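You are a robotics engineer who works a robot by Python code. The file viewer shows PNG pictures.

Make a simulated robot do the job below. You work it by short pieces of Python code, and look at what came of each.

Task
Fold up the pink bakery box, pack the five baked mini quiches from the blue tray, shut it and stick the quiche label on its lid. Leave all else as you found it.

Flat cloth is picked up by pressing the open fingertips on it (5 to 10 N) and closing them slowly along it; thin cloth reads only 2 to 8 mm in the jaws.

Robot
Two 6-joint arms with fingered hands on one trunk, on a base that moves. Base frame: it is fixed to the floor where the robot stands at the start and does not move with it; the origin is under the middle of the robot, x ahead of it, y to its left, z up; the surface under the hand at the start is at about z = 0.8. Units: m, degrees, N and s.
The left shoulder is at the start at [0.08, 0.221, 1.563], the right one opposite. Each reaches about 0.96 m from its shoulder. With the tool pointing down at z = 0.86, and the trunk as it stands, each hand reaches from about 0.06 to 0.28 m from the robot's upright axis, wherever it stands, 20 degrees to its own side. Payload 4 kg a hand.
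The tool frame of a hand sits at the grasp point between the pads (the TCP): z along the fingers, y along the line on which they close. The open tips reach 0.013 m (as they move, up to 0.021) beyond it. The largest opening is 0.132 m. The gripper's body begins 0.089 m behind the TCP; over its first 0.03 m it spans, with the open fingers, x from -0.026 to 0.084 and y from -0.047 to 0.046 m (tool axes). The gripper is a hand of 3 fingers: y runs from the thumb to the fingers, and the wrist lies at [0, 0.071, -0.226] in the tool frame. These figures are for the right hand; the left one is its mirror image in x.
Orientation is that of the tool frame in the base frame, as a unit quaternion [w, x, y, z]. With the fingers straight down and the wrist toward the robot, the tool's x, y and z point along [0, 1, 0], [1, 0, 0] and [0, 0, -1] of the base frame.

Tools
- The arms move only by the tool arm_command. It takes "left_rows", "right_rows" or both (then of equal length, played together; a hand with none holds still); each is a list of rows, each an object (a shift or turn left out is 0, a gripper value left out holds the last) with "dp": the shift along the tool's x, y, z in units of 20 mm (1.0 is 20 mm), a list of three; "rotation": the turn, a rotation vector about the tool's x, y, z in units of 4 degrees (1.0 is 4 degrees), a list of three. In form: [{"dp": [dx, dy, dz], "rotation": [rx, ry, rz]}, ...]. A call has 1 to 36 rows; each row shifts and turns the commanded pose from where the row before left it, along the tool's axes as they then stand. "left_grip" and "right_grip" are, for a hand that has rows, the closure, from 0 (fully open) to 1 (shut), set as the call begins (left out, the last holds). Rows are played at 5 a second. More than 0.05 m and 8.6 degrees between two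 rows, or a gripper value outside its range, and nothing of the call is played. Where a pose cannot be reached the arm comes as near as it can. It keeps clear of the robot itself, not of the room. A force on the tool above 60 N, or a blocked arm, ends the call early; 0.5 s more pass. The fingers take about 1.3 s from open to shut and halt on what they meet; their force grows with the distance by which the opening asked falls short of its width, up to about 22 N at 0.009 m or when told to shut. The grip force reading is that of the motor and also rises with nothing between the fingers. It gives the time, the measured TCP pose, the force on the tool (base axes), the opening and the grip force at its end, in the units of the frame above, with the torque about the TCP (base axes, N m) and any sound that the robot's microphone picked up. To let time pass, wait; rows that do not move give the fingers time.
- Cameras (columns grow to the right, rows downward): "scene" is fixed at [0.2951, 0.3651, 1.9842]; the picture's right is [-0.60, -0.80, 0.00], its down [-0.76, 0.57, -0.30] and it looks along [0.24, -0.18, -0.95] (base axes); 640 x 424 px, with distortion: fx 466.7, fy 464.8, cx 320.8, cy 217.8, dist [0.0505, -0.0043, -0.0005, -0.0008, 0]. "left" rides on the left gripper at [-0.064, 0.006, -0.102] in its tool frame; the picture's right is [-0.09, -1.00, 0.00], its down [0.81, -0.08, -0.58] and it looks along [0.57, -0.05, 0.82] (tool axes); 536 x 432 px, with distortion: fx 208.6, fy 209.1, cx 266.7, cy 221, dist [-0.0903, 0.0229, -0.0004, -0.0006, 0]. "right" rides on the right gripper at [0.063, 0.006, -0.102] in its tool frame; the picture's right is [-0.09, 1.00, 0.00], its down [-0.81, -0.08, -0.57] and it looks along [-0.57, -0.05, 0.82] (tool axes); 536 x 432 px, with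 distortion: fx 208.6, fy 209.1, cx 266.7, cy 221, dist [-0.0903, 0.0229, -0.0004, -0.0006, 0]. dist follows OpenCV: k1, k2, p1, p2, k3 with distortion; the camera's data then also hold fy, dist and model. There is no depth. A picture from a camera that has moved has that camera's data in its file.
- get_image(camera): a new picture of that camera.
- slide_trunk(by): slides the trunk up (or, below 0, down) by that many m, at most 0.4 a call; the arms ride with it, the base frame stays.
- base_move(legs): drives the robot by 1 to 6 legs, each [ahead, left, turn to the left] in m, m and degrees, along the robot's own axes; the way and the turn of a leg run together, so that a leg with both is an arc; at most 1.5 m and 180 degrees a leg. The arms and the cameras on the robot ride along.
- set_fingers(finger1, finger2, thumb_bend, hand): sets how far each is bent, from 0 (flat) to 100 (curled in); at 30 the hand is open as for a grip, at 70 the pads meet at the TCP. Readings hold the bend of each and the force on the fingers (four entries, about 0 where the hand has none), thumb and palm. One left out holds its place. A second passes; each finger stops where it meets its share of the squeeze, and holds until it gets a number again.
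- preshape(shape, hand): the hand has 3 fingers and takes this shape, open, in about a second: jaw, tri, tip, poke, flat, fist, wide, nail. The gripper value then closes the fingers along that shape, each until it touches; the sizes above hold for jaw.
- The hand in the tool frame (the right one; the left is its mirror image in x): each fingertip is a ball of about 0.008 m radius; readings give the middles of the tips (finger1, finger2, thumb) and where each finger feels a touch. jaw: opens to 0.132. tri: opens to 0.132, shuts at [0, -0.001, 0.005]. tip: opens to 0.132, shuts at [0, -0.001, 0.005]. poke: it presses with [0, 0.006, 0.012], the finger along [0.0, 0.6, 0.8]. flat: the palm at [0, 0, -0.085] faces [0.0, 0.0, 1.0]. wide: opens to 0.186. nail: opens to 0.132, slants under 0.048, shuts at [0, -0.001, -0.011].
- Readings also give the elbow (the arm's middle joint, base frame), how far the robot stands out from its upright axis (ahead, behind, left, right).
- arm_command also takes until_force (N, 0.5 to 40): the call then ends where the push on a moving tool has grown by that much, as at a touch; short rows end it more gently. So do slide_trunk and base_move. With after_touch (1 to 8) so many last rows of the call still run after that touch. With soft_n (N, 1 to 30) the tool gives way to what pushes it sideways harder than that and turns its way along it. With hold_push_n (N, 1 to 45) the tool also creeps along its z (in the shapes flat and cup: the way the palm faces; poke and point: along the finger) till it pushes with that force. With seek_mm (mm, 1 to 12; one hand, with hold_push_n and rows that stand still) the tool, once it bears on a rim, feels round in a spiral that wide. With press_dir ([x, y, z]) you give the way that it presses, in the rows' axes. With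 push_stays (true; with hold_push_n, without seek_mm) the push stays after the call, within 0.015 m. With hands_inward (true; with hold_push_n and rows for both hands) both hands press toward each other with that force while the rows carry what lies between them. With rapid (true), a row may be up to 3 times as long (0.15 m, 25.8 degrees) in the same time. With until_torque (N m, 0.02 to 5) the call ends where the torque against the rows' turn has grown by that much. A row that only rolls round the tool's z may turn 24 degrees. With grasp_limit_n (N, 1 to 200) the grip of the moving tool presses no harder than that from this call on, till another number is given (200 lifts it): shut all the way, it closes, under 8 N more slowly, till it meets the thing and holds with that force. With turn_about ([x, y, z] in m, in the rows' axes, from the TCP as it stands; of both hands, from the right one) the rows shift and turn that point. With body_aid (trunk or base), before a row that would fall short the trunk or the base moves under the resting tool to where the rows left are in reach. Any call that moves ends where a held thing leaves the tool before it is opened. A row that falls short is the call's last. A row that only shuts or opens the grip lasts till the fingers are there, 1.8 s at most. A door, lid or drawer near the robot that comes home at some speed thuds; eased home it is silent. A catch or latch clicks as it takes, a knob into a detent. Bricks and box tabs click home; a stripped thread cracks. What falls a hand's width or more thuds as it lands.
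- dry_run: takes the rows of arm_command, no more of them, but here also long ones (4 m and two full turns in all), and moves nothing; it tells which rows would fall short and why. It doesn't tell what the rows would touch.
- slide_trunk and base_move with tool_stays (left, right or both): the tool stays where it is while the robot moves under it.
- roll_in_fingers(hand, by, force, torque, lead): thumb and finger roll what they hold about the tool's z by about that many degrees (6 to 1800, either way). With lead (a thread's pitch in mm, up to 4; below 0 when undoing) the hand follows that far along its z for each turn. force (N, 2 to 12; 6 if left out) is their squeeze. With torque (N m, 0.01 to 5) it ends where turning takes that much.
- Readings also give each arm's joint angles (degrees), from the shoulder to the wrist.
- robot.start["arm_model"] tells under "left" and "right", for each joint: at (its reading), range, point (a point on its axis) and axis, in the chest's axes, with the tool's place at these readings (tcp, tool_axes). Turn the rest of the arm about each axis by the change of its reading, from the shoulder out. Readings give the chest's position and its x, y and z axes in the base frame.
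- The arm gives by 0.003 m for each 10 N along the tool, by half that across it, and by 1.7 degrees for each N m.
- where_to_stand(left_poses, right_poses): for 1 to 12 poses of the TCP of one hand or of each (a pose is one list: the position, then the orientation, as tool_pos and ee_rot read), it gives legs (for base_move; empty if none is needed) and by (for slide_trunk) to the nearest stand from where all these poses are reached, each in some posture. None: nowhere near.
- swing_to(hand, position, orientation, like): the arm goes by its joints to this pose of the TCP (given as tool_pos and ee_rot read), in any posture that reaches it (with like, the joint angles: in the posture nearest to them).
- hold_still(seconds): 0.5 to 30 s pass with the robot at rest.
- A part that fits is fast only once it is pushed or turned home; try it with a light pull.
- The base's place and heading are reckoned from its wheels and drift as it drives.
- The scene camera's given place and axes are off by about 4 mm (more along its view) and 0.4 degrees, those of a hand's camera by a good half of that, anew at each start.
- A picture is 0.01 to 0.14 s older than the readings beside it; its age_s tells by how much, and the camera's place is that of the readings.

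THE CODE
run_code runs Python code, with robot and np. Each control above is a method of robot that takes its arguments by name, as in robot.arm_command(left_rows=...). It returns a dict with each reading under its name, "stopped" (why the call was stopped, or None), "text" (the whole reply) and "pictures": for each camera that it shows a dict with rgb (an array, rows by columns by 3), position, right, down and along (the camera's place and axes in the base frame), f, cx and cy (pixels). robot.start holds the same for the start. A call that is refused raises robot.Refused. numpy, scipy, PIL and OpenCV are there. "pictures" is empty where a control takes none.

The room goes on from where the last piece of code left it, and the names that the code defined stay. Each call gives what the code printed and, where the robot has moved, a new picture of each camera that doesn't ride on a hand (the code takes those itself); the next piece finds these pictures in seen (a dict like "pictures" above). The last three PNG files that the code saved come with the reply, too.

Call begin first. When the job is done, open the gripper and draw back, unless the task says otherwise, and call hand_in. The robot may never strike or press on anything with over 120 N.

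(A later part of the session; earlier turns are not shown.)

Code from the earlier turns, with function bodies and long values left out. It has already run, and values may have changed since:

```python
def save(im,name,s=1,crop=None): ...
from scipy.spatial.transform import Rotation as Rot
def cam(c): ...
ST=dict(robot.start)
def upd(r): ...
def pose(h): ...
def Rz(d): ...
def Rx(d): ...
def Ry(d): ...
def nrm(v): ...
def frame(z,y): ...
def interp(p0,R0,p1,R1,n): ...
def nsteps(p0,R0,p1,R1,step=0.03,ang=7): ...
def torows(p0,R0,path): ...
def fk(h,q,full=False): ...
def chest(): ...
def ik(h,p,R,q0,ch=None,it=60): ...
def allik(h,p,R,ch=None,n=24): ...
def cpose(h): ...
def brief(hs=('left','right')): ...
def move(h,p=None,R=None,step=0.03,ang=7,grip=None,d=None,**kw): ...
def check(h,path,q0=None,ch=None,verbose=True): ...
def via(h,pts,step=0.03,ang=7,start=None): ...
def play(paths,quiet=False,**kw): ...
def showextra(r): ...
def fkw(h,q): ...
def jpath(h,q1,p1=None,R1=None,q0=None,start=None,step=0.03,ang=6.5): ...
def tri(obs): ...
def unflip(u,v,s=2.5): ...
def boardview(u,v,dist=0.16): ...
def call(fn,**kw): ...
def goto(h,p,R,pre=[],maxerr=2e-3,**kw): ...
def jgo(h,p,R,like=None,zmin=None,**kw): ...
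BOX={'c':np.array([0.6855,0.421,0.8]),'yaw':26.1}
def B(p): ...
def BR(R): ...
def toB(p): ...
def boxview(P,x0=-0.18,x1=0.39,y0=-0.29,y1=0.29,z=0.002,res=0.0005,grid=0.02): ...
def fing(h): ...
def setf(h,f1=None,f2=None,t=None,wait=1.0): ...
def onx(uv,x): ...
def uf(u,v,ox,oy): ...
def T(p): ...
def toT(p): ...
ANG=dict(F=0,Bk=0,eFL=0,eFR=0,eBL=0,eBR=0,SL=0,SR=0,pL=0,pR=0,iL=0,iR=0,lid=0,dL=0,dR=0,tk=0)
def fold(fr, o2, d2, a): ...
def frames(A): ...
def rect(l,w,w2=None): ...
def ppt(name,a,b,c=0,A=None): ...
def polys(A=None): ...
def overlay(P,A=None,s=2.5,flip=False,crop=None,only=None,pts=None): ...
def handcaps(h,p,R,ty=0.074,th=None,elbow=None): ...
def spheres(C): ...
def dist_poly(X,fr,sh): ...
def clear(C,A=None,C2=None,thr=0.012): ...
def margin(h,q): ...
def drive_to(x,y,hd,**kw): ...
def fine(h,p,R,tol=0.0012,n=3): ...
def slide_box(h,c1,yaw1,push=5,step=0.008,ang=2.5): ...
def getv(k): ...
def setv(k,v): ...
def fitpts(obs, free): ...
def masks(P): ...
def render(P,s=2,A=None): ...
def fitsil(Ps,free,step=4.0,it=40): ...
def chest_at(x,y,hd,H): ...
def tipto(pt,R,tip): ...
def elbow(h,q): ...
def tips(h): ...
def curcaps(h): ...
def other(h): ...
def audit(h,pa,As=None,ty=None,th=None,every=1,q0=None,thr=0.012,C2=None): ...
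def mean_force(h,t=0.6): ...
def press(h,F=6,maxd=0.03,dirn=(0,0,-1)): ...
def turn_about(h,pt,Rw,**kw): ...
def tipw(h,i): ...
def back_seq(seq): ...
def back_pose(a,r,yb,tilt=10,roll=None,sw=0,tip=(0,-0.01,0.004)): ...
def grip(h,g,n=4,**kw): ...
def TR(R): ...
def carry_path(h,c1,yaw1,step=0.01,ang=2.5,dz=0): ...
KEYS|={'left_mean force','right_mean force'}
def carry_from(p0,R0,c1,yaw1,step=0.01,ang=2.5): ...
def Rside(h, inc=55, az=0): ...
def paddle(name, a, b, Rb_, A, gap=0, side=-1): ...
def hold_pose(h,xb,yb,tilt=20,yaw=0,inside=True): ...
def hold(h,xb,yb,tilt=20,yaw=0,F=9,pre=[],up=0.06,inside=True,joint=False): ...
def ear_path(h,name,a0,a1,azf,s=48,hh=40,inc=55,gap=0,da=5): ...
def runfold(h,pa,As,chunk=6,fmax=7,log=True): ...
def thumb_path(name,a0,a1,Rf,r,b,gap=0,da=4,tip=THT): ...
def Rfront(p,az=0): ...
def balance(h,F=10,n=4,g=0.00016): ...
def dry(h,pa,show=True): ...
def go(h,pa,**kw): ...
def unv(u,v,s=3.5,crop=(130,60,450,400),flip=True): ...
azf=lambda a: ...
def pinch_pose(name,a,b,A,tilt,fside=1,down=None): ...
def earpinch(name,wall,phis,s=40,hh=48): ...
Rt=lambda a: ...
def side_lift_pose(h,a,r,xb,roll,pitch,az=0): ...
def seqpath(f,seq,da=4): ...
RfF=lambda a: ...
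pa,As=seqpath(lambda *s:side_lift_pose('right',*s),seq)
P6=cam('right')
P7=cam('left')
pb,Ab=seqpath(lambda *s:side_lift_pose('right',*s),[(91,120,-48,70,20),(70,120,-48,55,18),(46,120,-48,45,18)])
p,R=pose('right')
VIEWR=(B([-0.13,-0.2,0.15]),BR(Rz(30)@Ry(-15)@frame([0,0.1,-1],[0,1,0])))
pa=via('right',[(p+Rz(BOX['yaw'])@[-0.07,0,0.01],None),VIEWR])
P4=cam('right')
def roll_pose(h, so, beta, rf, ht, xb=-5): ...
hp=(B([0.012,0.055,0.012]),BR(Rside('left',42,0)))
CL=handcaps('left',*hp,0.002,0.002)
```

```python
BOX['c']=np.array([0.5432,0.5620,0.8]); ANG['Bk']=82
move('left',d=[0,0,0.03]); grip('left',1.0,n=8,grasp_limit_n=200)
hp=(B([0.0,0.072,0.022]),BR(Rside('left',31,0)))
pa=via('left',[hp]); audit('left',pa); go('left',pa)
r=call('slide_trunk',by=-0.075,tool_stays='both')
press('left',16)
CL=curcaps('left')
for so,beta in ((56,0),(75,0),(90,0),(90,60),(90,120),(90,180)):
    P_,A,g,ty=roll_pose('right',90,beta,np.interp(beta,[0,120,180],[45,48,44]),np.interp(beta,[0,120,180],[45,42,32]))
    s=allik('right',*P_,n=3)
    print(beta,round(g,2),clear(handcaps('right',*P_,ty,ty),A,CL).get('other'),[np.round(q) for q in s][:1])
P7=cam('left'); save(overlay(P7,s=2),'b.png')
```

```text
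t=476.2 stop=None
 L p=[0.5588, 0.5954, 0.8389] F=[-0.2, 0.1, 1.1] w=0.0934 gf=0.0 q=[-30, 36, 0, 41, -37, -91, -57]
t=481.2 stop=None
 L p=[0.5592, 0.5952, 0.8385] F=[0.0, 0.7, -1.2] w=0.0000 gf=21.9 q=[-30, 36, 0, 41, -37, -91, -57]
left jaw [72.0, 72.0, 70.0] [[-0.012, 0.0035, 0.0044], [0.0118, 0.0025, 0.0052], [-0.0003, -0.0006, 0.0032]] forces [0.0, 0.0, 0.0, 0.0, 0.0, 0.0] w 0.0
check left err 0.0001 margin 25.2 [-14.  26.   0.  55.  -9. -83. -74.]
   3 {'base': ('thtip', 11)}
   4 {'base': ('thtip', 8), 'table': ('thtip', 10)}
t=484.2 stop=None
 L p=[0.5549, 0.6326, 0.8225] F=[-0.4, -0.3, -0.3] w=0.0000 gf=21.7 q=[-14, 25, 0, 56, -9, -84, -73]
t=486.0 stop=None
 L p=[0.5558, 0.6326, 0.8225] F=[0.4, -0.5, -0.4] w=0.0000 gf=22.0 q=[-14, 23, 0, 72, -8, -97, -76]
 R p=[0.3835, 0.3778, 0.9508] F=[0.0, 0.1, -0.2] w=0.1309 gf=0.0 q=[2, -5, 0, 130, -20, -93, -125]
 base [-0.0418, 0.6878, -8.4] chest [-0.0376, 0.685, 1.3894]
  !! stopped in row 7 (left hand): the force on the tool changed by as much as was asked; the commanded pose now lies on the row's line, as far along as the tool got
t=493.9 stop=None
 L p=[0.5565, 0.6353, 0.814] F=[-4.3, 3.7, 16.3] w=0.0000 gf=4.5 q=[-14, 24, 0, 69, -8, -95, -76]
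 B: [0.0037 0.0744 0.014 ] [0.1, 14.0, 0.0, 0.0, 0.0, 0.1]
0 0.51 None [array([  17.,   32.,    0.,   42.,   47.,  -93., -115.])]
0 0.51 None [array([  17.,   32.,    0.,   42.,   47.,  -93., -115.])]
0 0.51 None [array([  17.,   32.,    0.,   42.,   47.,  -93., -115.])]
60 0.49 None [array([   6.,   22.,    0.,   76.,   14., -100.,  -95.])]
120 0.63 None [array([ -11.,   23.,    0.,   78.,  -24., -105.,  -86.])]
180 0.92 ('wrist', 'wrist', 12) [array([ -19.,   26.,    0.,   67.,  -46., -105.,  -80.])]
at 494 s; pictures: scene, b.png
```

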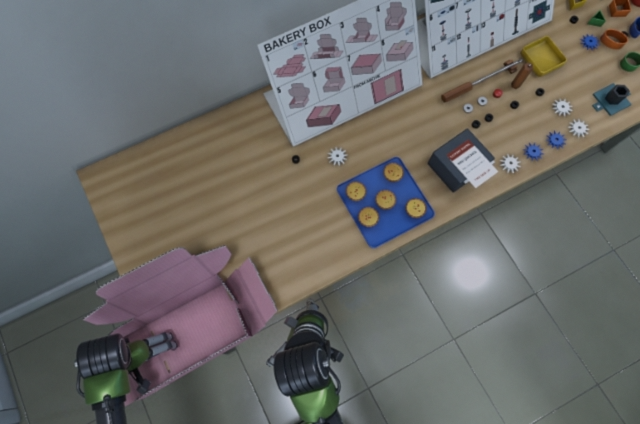

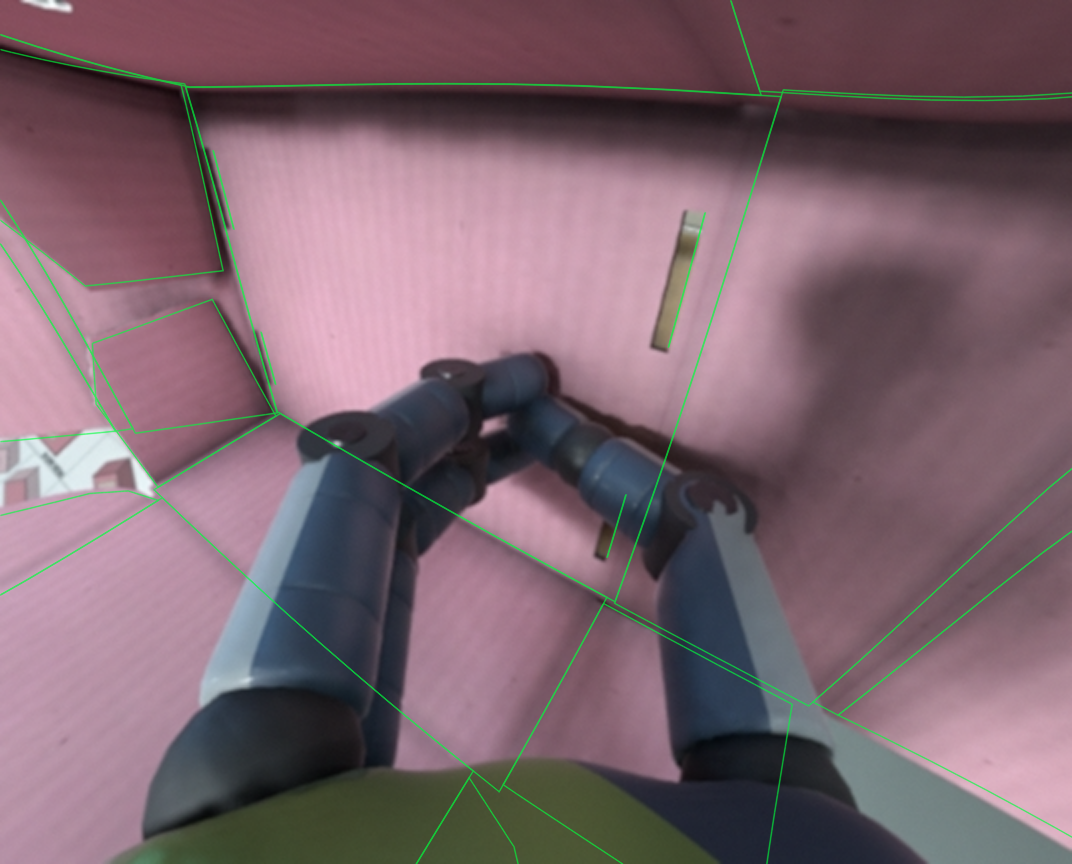

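```python
def push_pose(h,so,r,pitch,ty,xb=0):
    k='L' if h=='left' else 'R'; A=dict(ANG); A['S'+k]=so
    R=BR(Rside(h,90-pitch,0)); P_=(tipto(B(ppt('S'+k,r,xb,-9,A)),R,[0,ty,0.005]),R); A['S'+k]=max(so,ANG['S'+k]); return P_,A
grip('right',0.6)
seq=[(44,115,18,0.0345),(56,115,16,0.0345),(75,115,10,0.0345),(89,115,3,0.0345)]
pa,As=seqpath(lambda *s:push_pose('right',*s),seq)
pre=(pa[0][0]+Rz(BOX['yaw'])@[0,-0.06,0.01],pa[0][1])
pa0=via('right',[(B([-0.08,-0.28,0.12]),BR(Rside('right',50,20))),pre,pa[0]])
audit('right',pa0+pa,[ANG]*len(pa0)+As,every=2)
go('right',pa0); fine('right',*pa[0]); ok=runfold('right',pa[1:],As[1:],chunk=4,fmax=6)
P6=cam('right'); P7=cam('left'); save(overlay(P6,s=2),'a.png'); save(overlay(P7,s=2),'b.png')
```

```text
t=496.2 stop=None
 R p=[0.3832, 0.3798, 0.9521] F=[-0.5, 0.0, 0.4] w=0.0530 gf=0.1 q=[2, -5, 0, 130, -20, -93, -125]
right jaw [54.0, 54.0, 54.0] [[0.0117, 0.0346, 0.0049], [-0.0116, 0.0354, 0.0049], [0.0001, -0.0354, 0.0043]] forces [0.1, 0.0, 0.0, 0.0, 0.0, 0.0] w 0.053
check right err 0.0002 margin 3.2 [  17.   32.    0.   42.   44.  -92. -114.]
   14 {'table': ('thtip', 7)}
   16 {'table': ('thtip', 0)}
   18 {'table': ('thtip', 6)}
   20 {'iR': ('f1tip', 1)}
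   22 {'iR': ('f2tip', 0)}
   24 {'iR': ('f1tip', 1)}
   29 {'eFR': ('thtip', 10), 'eBR': ('thtip', 6), 'SR': ('thtip', 6), 'iR': ('f2tip', 1)}
t=500.3 stop=None
 R p=[0.5163, 0.3467, 0.8481] F=[-1.1, -3.5, 12.0] w=0.0523 gf=0.1 q=[23, 34, 0, 43, 28, -90, -117]
  !! stops so far: 1, the hardest at 66 N | stopped in row 1 (right hand): the force on the tool passed its limit at 66 N (the readings are from after the stop); the commanded pose is now the measured one
 fine err [ 7.4334 -2.822  -0.7453]
  !! stops so far: 1, the hardest at 66 N
{'SR': 60} F [0.1, -0.4, -0.4] ff [0.3, 0.1, 0.1, 0.0, 0.0, 0.1] err [-3.6 -2.7  2.6] hold [0.1, 0.1, 0.0, 0.0, 0.0, 0.0]
  !! stops so far: 1, the hardest at 66 N
{'SR': 75} F [0.0, -0.8, 0.3] ff [0.2, 0.2, 0.0, 0.0, 0.1, 0.0] err [ 1.8 -0.8  1.5] hold [0.0, 0.1, 0.0, 0.0, 0.0, 0.1]
  !! stops so far: 1, the hardest at 66 N
{'SR': 89} F [0.3, -0.9, -0.1] ff [0.3, 0.5, 0.0, 0.0, 0.0, 0.1] err [ 0.1 -0.7  0.4] hold [0.1, 0.1, 0.0, 0.0, 0.0, 0.0]
at 507 s; hardest force stop 66 N; pictures: scene, a.png, b.png
```

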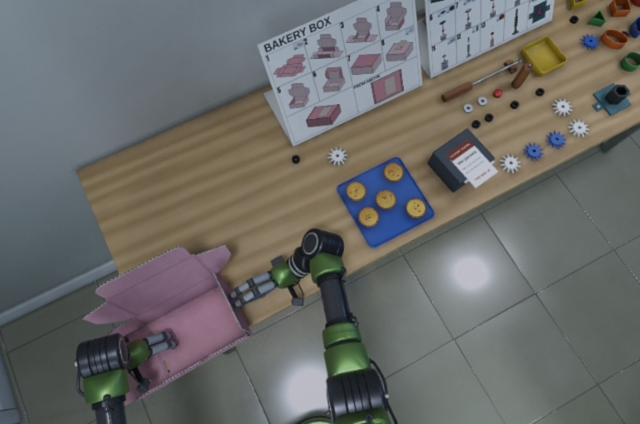

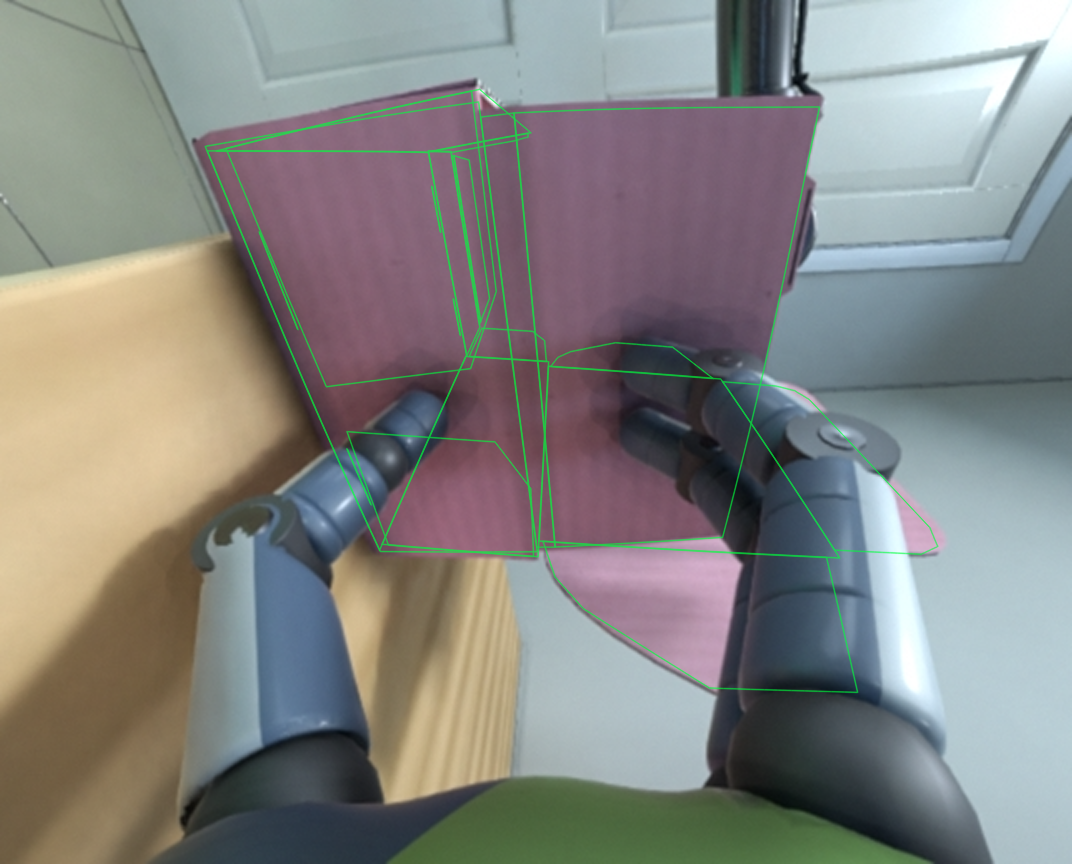

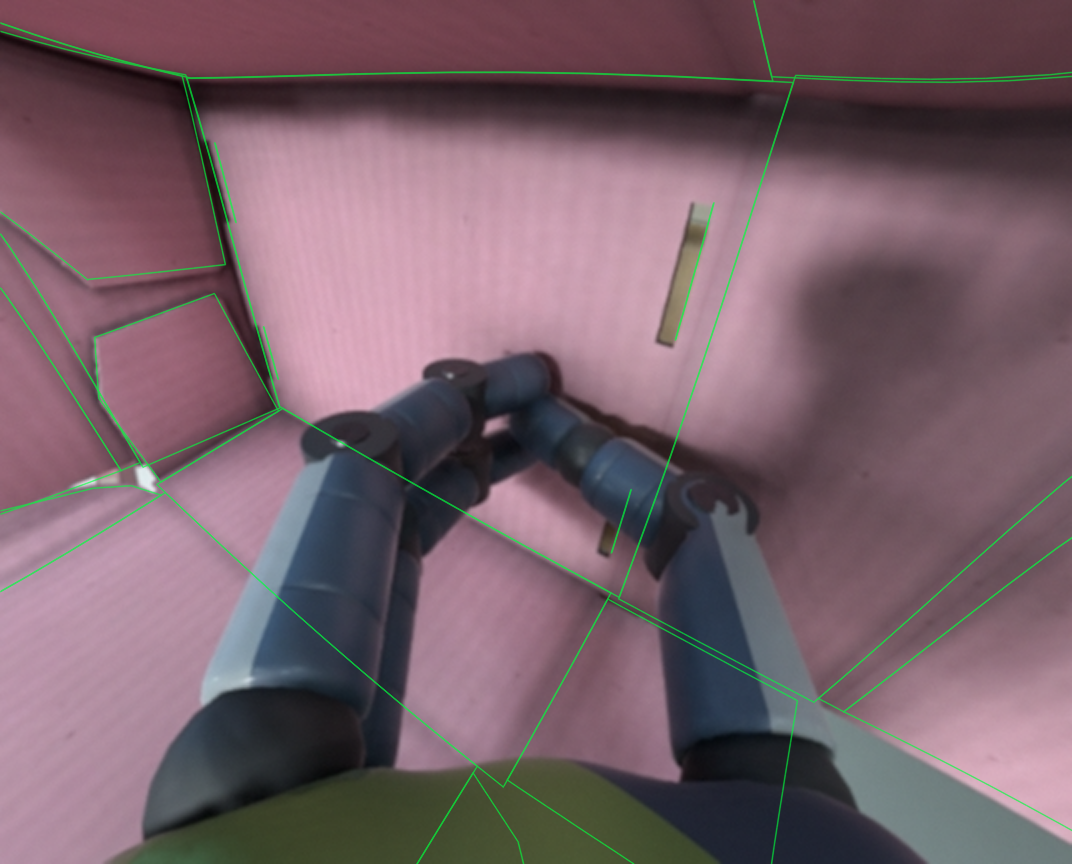

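```python
KEYS|={'stops so far'}
def fine(h,p,R,tol=0.0015,n=3):
    for i in range(n):
        p0,R0=pose(h); a=np.degrees(np.linalg.norm(Rot.from_matrix(R0.T@R).as_rotvec()))
        if np.linalg.norm(ST[h+'_wrist_force'])>4: raise RuntimeError('in contact: %s'%ST[h+'_wrist_force'])
        if np.linalg.norm(p0-p)>0.012: raise RuntimeError('far off')
        if np.linalg.norm(p0-p)<tol and a<0.7: break
        play({h:[(np.array(p),R)]},quiet=True)
    print(' fine err',np.round((pose(h)[0]-p)*1000,1))
def audit(h,pa,As=None,ty=None,th=None,every=1,q0=None,thr=0.012,C2=None,tablemin=4):
    w,m,Q=check(h,pa,q0=q0); C2=curcaps(other(h)) if C2 is None else C2
    if ty is None: ty,th=tips(h)
    last=None; bad=False
    for i in range(len(pa)):
        c=clear(handcaps(h,*pa[i],ty,th,elbow(h,Q[i])),None if As is None else As[i],C2,thr)
        if ('table' in c and c['table'][1]<tablemin) or ('other' in c and c['other'][2]<5): bad=True; print('  BAD',i,c)
        elif (i%every==0 or i==len(pa)-1) and c and c!=last: print('  ',i,c); last=c
    if bad: raise RuntimeError('too close')
    return w<2e-3 and m>0.5
brief(); fing('left'); fing('right')
press('left',16,maxd=0.008); mean_force('right'); fing('right')
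P6=cam('right'); P7=cam('left'); save(overlay(P6,s=2),'a.png'); save(overlay(P7,s=2),'b.png')
```

```text
t=507.1 stop=None
 L p=[0.5589, 0.6335, 0.8148] F=[-0.9, 0.9, 6.7] w=0.0000 gf=5.0 q=[-14, 23, 0, 70, -8, -95, -76]
 R p=[0.5267, 0.4346, 0.882] F=[0.3, -0.9, -0.1] w=0.0500 gf=0.1 q=[18, 30, 0, 46, 44, -93, -113]
left jaw [71.0, 72.0, 70.0] [[-0.0128, 0.0052, 0.0046], [0.0121, 0.0029, 0.0057], [-0.0004, -0.0013, 0.002]] forces [0.1, 0.1, 0.0, 0.0, 0.0, 0.0] w 0.0
right jaw [55.0, 55.0, 55.0] [[0.0115, 0.0329, 0.0048], [-0.012, 0.0332, 0.0048], [0.0003, -0.0345, 0.0037]] forces [0.3, 0.5, 0.0, 0.0, 0.0, 0.1] w 0.05
  !! stopped in row 3 (left hand): the force on the tool changed by as much as was asked; the commanded pose now lies on the row's line, as far along as the tool got
t=513.7 stop=None
 L p=[0.5575, 0.6334, 0.8142] F=[-3.4, 1.9, 13.0] w=0.0000 gf=4.7 q=[-14, 24, 0, 70, -8, -94, -76]
 B: [0.0049 0.0727 0.0142] [0.0, 16.2, 0.1, 0.0, 0.1, 0.0]
right jaw [55.0, 55.0, 55.0] [[0.0118, 0.0328, 0.0043], [-0.012, 0.0326, 0.0047], [0.0003, -0.0345, 0.0037]] forces [0.4, 0.1, 0.0, 0.1, 0.0, 0.1] w 0.0505
at 514 s; pictures: scene, a.png, b.png
```

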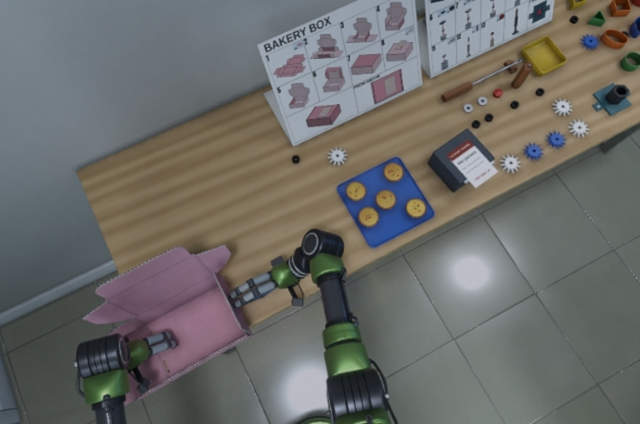

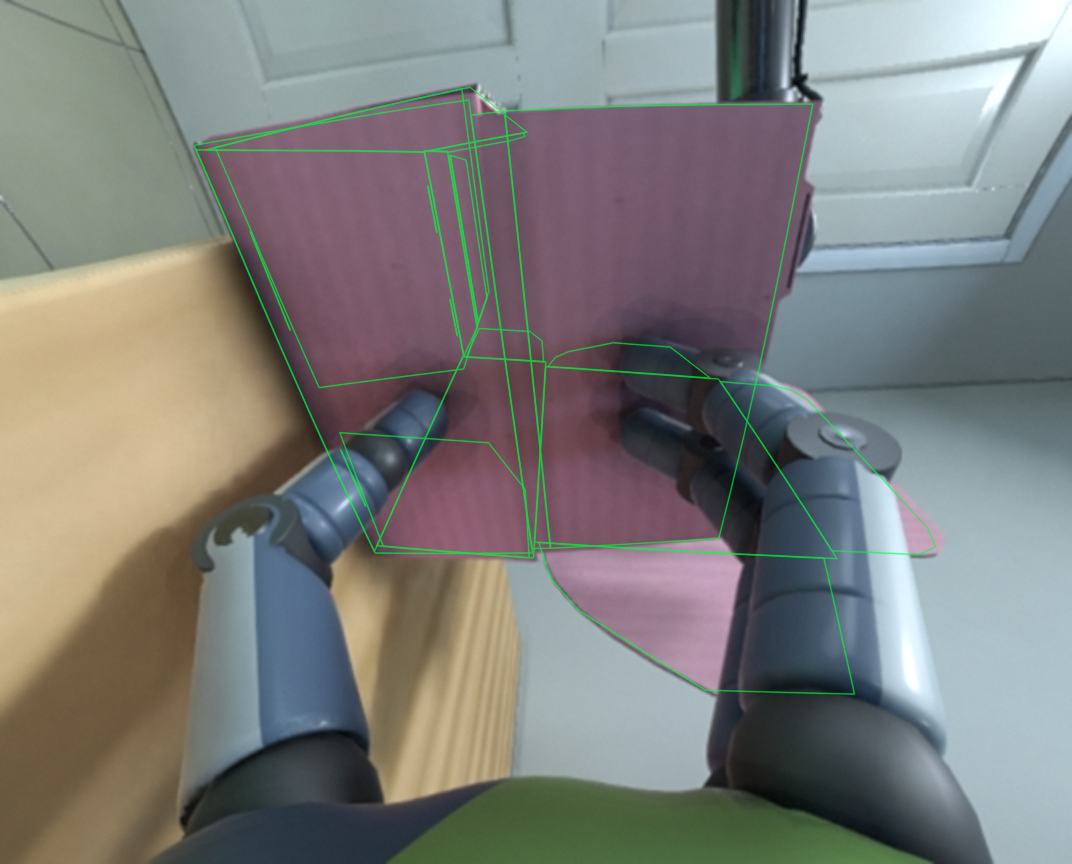

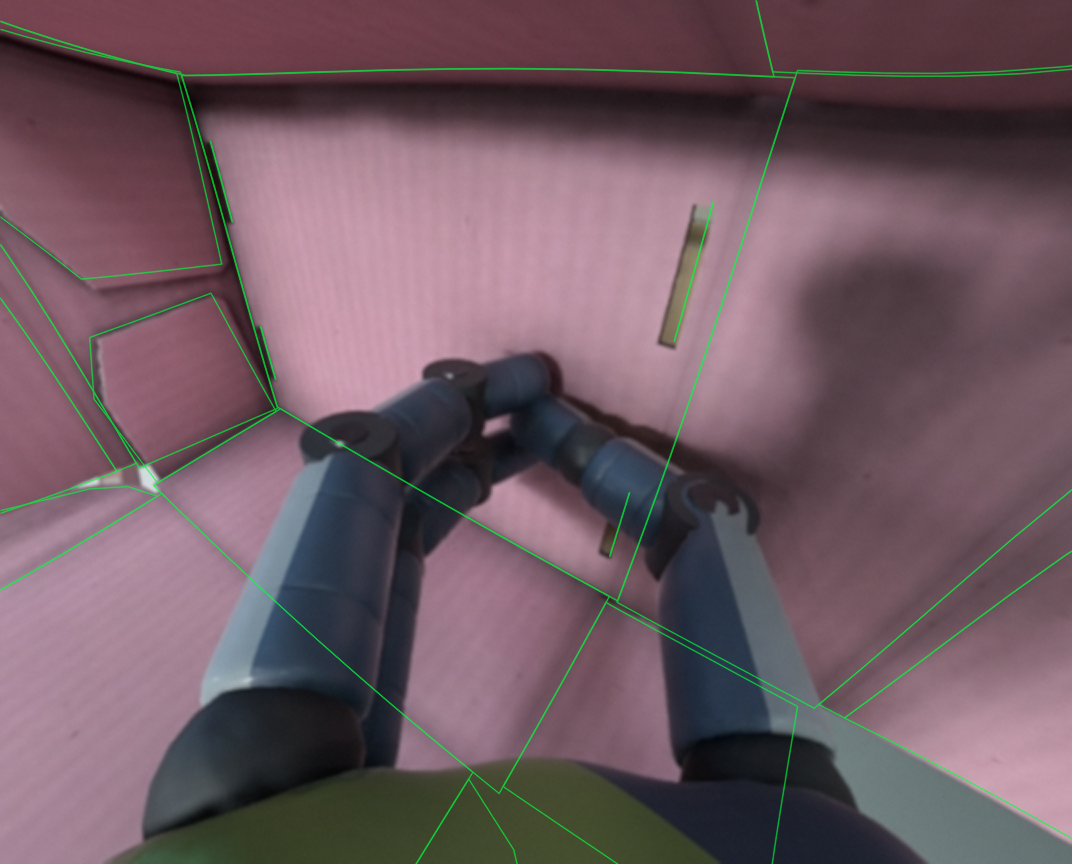

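```python
def roll_step(h,beta,so=89,xb=0,rf=None,ht=None,fmax=9,log=True):
    rf=np.interp(beta,[0,60,120,180],[35,48,50,48]) if rf is None else rf
    ht=np.interp(beta,[0,120,180],[46,42,30]) if ht is None else ht
    P_,A,g,ty=roll_pose(h,so,beta,rf,ht,xb)
    p0,R0=pose(h); pa=interp(p0,R0,*P_,max(2,nsteps(p0,R0,*P_,0.006,4)))
    c=clear(handcaps(h,*P_,ty,ty),A,curcaps(other(h)))
    if ('other' in c and c['other'][2]<4) or ('table' in c and c['table'][1]<4): raise RuntimeError(str(c))
    r=play({h:pa},quiet=True,**{h+'_grip':float(min(1,g))}); ANG.update(A); ff=ST[h+'_finger forces']
    print(beta,'g %.2f w %.4f'%(g,ST[h+'_width']),'F',ST[h+'_wrist_force'],'ff',ff,'err',np.round((pose(h)[0]-P_[0])*1000,1),'hold',ST[other(h)+'_wrist_force'])
    return not(r['stopped'] or 'out of reach' in r['text'] or max(ff)>fmax or np.linalg.norm(ST[h+'_wrist_force'])>fmax+2)
robot.arm_command(right_rows=[{'dp':[0,0,0]}],grasp_limit_n=14)
ims=[]
for beta in range(0,121,10):
    if not roll_step('right',beta): print('HALT'); break
    if beta in(60,90): ims.append(overlay(cam('left'),s=1.4))
P6=cam('right'); P7=cam('left'); save(overlay(P6,s=2),'a.png'); save(overlay(P7,s=2),'b.png')
if ims: save(np.hstack(ims),'c.png')
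```

```text
0 g 0.59 w 0.0533 F [0.1, -0.5, 0.9] ff [0.1, 0.1, 0.0, 0.0, 1.5, 0.0] err [ 0.5 -1.9 -0.5] hold [-3.3, 1.9, 12.4]
10 g 0.56 w 0.0583 F [-0.1, -1.4, -0.4] ff [1.0, 0.1, 0.0, 0.0, 0.0, 0.0] err [1.  0.9 0.2] hold [-3.9, 2.4, 13.9]
20 g 0.54 w 0.0608 F [0.5, -1.3, 0.3] ff [0.0, 1.6, 0.0, 0.0, 0.0, 0.0] err [-1.3 -2.1  0.1] hold [-3.5, 1.1, 12.7]
30 g 0.52 w 0.0643 F [-1.5, -1.7, 0.2] ff [1.8, 0.6, 0.0, 0.0, 0.1, 0.0] err [0.  0.4 0.3] hold [-2.5, 2.1, 12.4]
40 g 0.50 w 0.0670 F [0.4, -2.9, 0.8] ff [0.0, 2.5, 0.0, 0.0, 0.2, 0.0] err [ 0.8  1.5 -0.1] hold [-3.7, 1.8, 13.6]
50 g 0.49 w 0.0686 F [0.8, -1.6, 1.4] ff [2.6, 0.0, 0.1, 0.1, 0.0, 0.0] err [ 0.3  0.  -0. ] hold [-3.8, 1.4, 12.8]
60 g 0.48 w 0.0684 F [1.0, -3.1, 2.1] ff [0.2, 2.3, 0.0, 0.0, 0.0, 0.0] err [-0.4  0.8 -0. ] hold [-2.3, 1.3, 13.3]
70 g 0.49 w 0.0667 F [0.0, -1.9, 1.4] ff [1.2, 0.7, 0.0, 0.1, 0.0, 0.1] err [-0.9 -0.6  1.3] hold [-3.2, 1.0, 12.6]
80 g 0.51 w 0.0643 F [0.7, -0.5, 1.5] ff [1.3, 0.8, 0.0, 0.0, 0.1, 0.1] err [ 0.2 -1.6 -1.2] hold [-2.3, 2.0, 14.0]
90 g 0.53 w 0.0625 F [-0.2, -0.7, 2.0] ff [0.9, 0.8, 0.0, 0.0, 0.1, 0.0] err [1.  1.2 0.7] hold [-3.5, 2.2, 13.7]
100 g 0.56 w 0.0536 F [-0.2, -1.4, 2.7] ff [1.1, 1.2, 0.0, 0.1, 1.7, 0.1] err [-0.9  0.1  0.9] hold [-2.9, 0.9, 12.6]
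110 g 0.59 w 0.0558 F [-0.8, -0.4, 3.3] ff [1.0, 1.1, 0.0, 0.1, 0.8, 0.0] err [-0.   3.  -0.5] hold [-3.1, 1.2, 12.5]
120 g 0.62 w 0.0463 F [-1.0, -0.2, 2.4] ff [0.6, 1.3, 0.0, 0.0, 0.6, 0.0] err [-0.1 -1.2 -0.3] hold [-1.6, 0.7, 13.2]
at 528 s; pictures: scene, a.png, b.png, c.png
```

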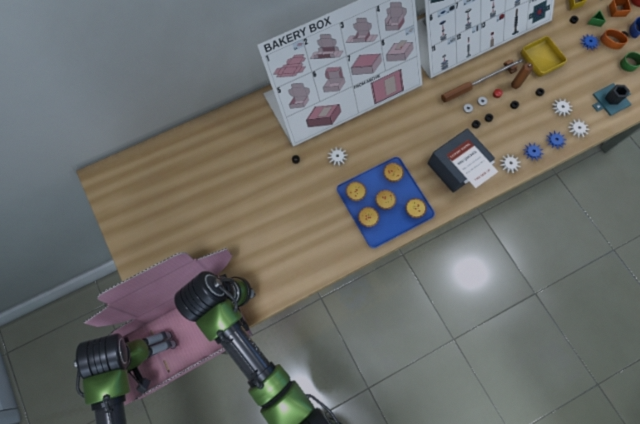

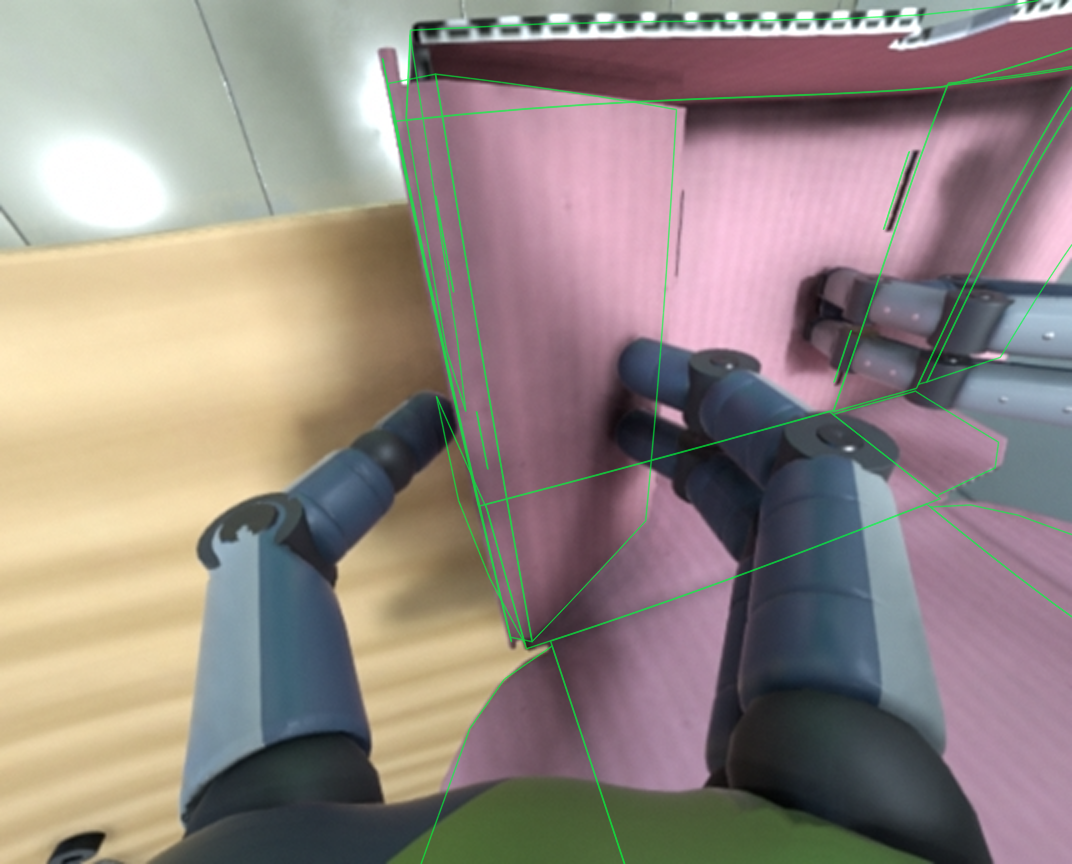

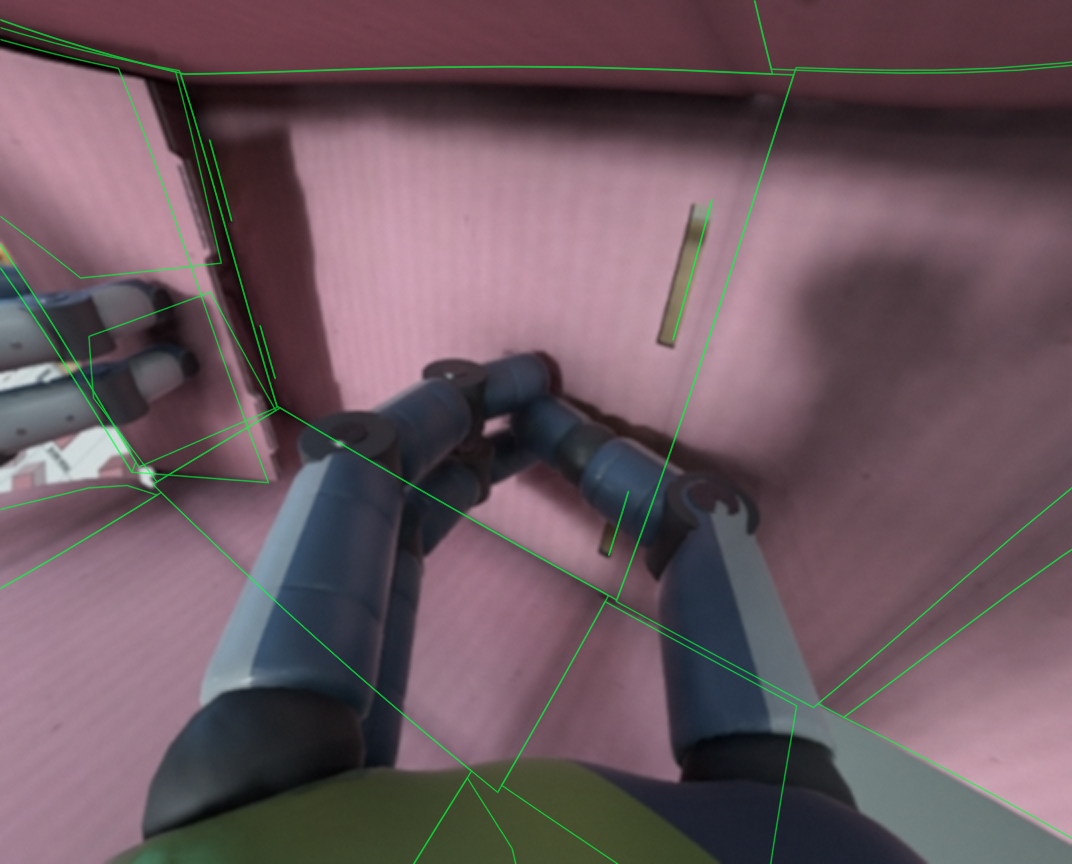

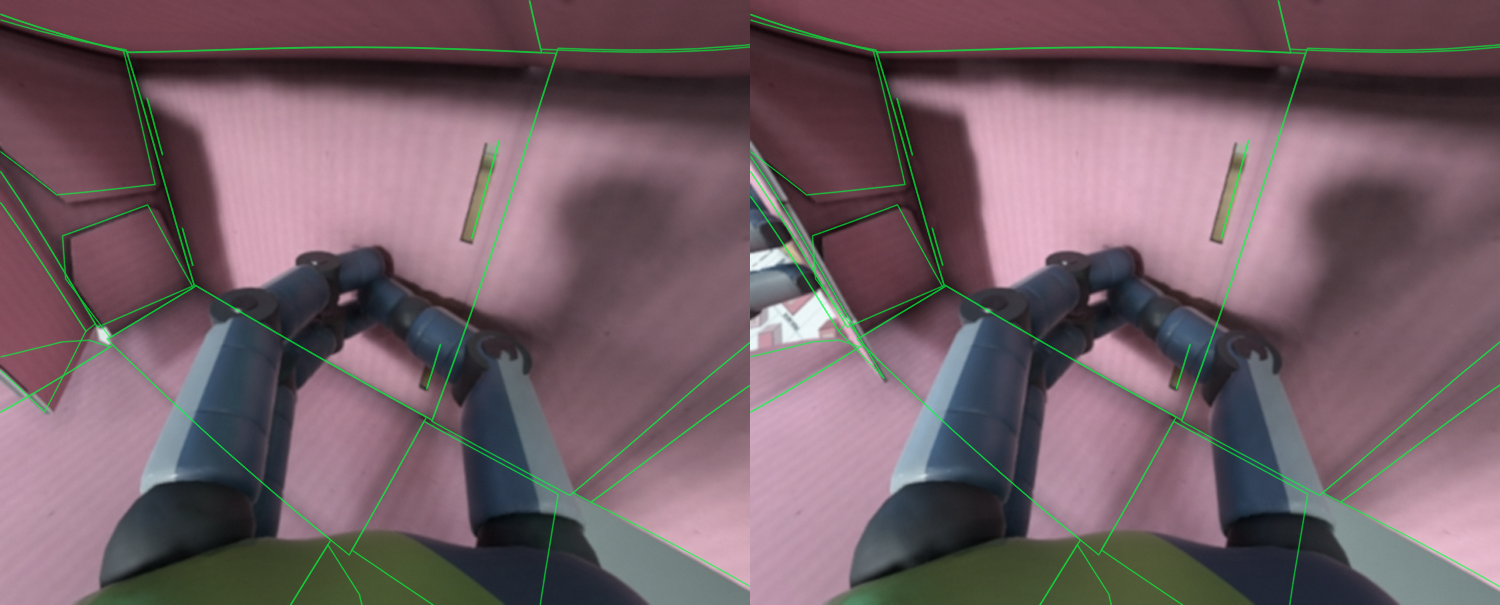

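```python
for beta in (130,140,150,158,165,171,176,180):
    if not roll_step('right',beta,fmax=12): print('HALT'); break
mean_force('right'); fing('right')
P6=cam('right'); P7=cam('left'); save(overlay(P6,s=2),'a.png'); save(P7['rgb'],'b.png',4,(0,0,268,280))
```

```text
130 g 0.66 w 0.0455 F [0.6, 0.0, 2.5] ff [1.1, 0.9, 0.0, 0.0, 0.4, 0.0] err [ 0.4  0.9 -0. ] hold [-2.8, 1.4, 12.3]
140 g 0.70 w 0.0385 F [1.6, 1.3, 1.7] ff [1.4, 1.3, 0.1, 0.0, 1.7, 0.0] err [ 0.3 -0.7 -0.3] hold [-3.0, 1.0, 12.8]
150 g 0.75 w 0.0298 F [0.1, -1.2, 2.9] ff [1.1, 1.1, 0.1, 0.0, 2.8, 0.0] err [ 1.3 -2.2 -1.1] hold [-3.0, 2.1, 12.3]
158 g 0.79 w 0.0268 F [2.2, -3.1, 2.3] ff [1.1, 0.9, 0.0, 0.0, 4.2, 0.1] err [-0.6  0.2  0.4] hold [-3.1, 1.6, 13.3]
165 g 0.83 w 0.0258 F [-1.6, 0.2, 2.5] ff [4.6, 5.1, 0.0, 0.0, 8.7, 0.0] err [-1.6  1.   1.4] hold [-2.0, 1.1, 13.3]
171 g 0.87 w 0.0244 F [-4.2, 4.1, 10.0] ff [8.0, 9.0, 0.0, 0.1, 10.6, 0.0] err [0.6 1.9 2.3] hold [-0.1, -0.7, 11.2]
Traceback (most recent call last):
  File "code73", line 3, in <module>
    if not roll_step('right',beta,fmax=12): print('HALT'); break
           ~~~~~~~~~^^^^^^^^^^^^^^^^^^^^^^
  File "code72", line 8, in roll_step
    if ('other' in c and c['other'][2]<4) or ('table' in c and c['table'][1]<4): raise RuntimeError(str(c))
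                                                                                 ^^^^^^^^^^^^^^^^^^^^^^^^^^
RuntimeError: {'eFR': ('thtip', 4), 'eBR': ('thtip', 2), 'SR': ('thtip', 0), 'pR': ('thb', 10), 'iR': ('f1tip', 0), 'other': ('wrist', 'wrist', 3)}
at 535 s; pictures: scene
```

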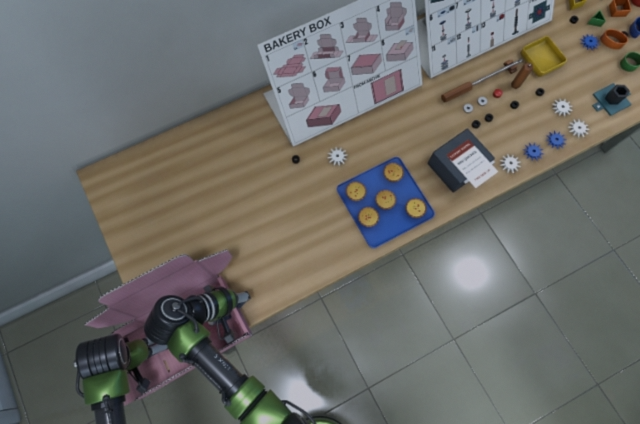

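```python
mean_force('right'); brief(); fing('right'); print(ST.get('right_touch'),[toB(tipw('right',i)) for i in range(3)])
P6=cam('right'); P7=cam('left'); save(P6['rgb'],'a.png',2.5); save(P7['rgb'],'b.png',4,(0,0,268,280)); save(overlay(P7,s=4,crop=(0,0,268,280)),'c.png')
```

```text
t=535.7 stop=None
 L p=[0.5589, 0.6338, 0.8134] F=[-0.4, 0.5, 12.3] w=0.0000 gf=5.2 q=[-14, 24, 0, 69, -8, -94, -76]
 R p=[0.5305, 0.4625, 0.8375] F=[-4.4, 4.9, 10.2] w=0.0244 gf=13.7 q=[-19, 27, 0, 66, -45, -105, -80]
right jaw [64.0, 64.0, 63.0] [[0.0118, 0.0183, 0.0036], [-0.0116, 0.0179, 0.0039], [-0.0001, -0.0177, 0.003]] forces [8.2, 9.2, 0.1, 0.0, 10.5, 0.0] w 0.0244
[[0.0114, 0.013, 0.0063], [-0.0116, 0.0124, 0.0061], [-0.0003, -0.0105, 0.0025]] [array([-0.0114, -0.0825,  0.0319]), array([ 0.0119, -0.083 ,  0.0316]), array([ 0.0004, -0.1182,  0.0365])]
at 536 s; pictures: scene, a.png, b.png, c.png
```

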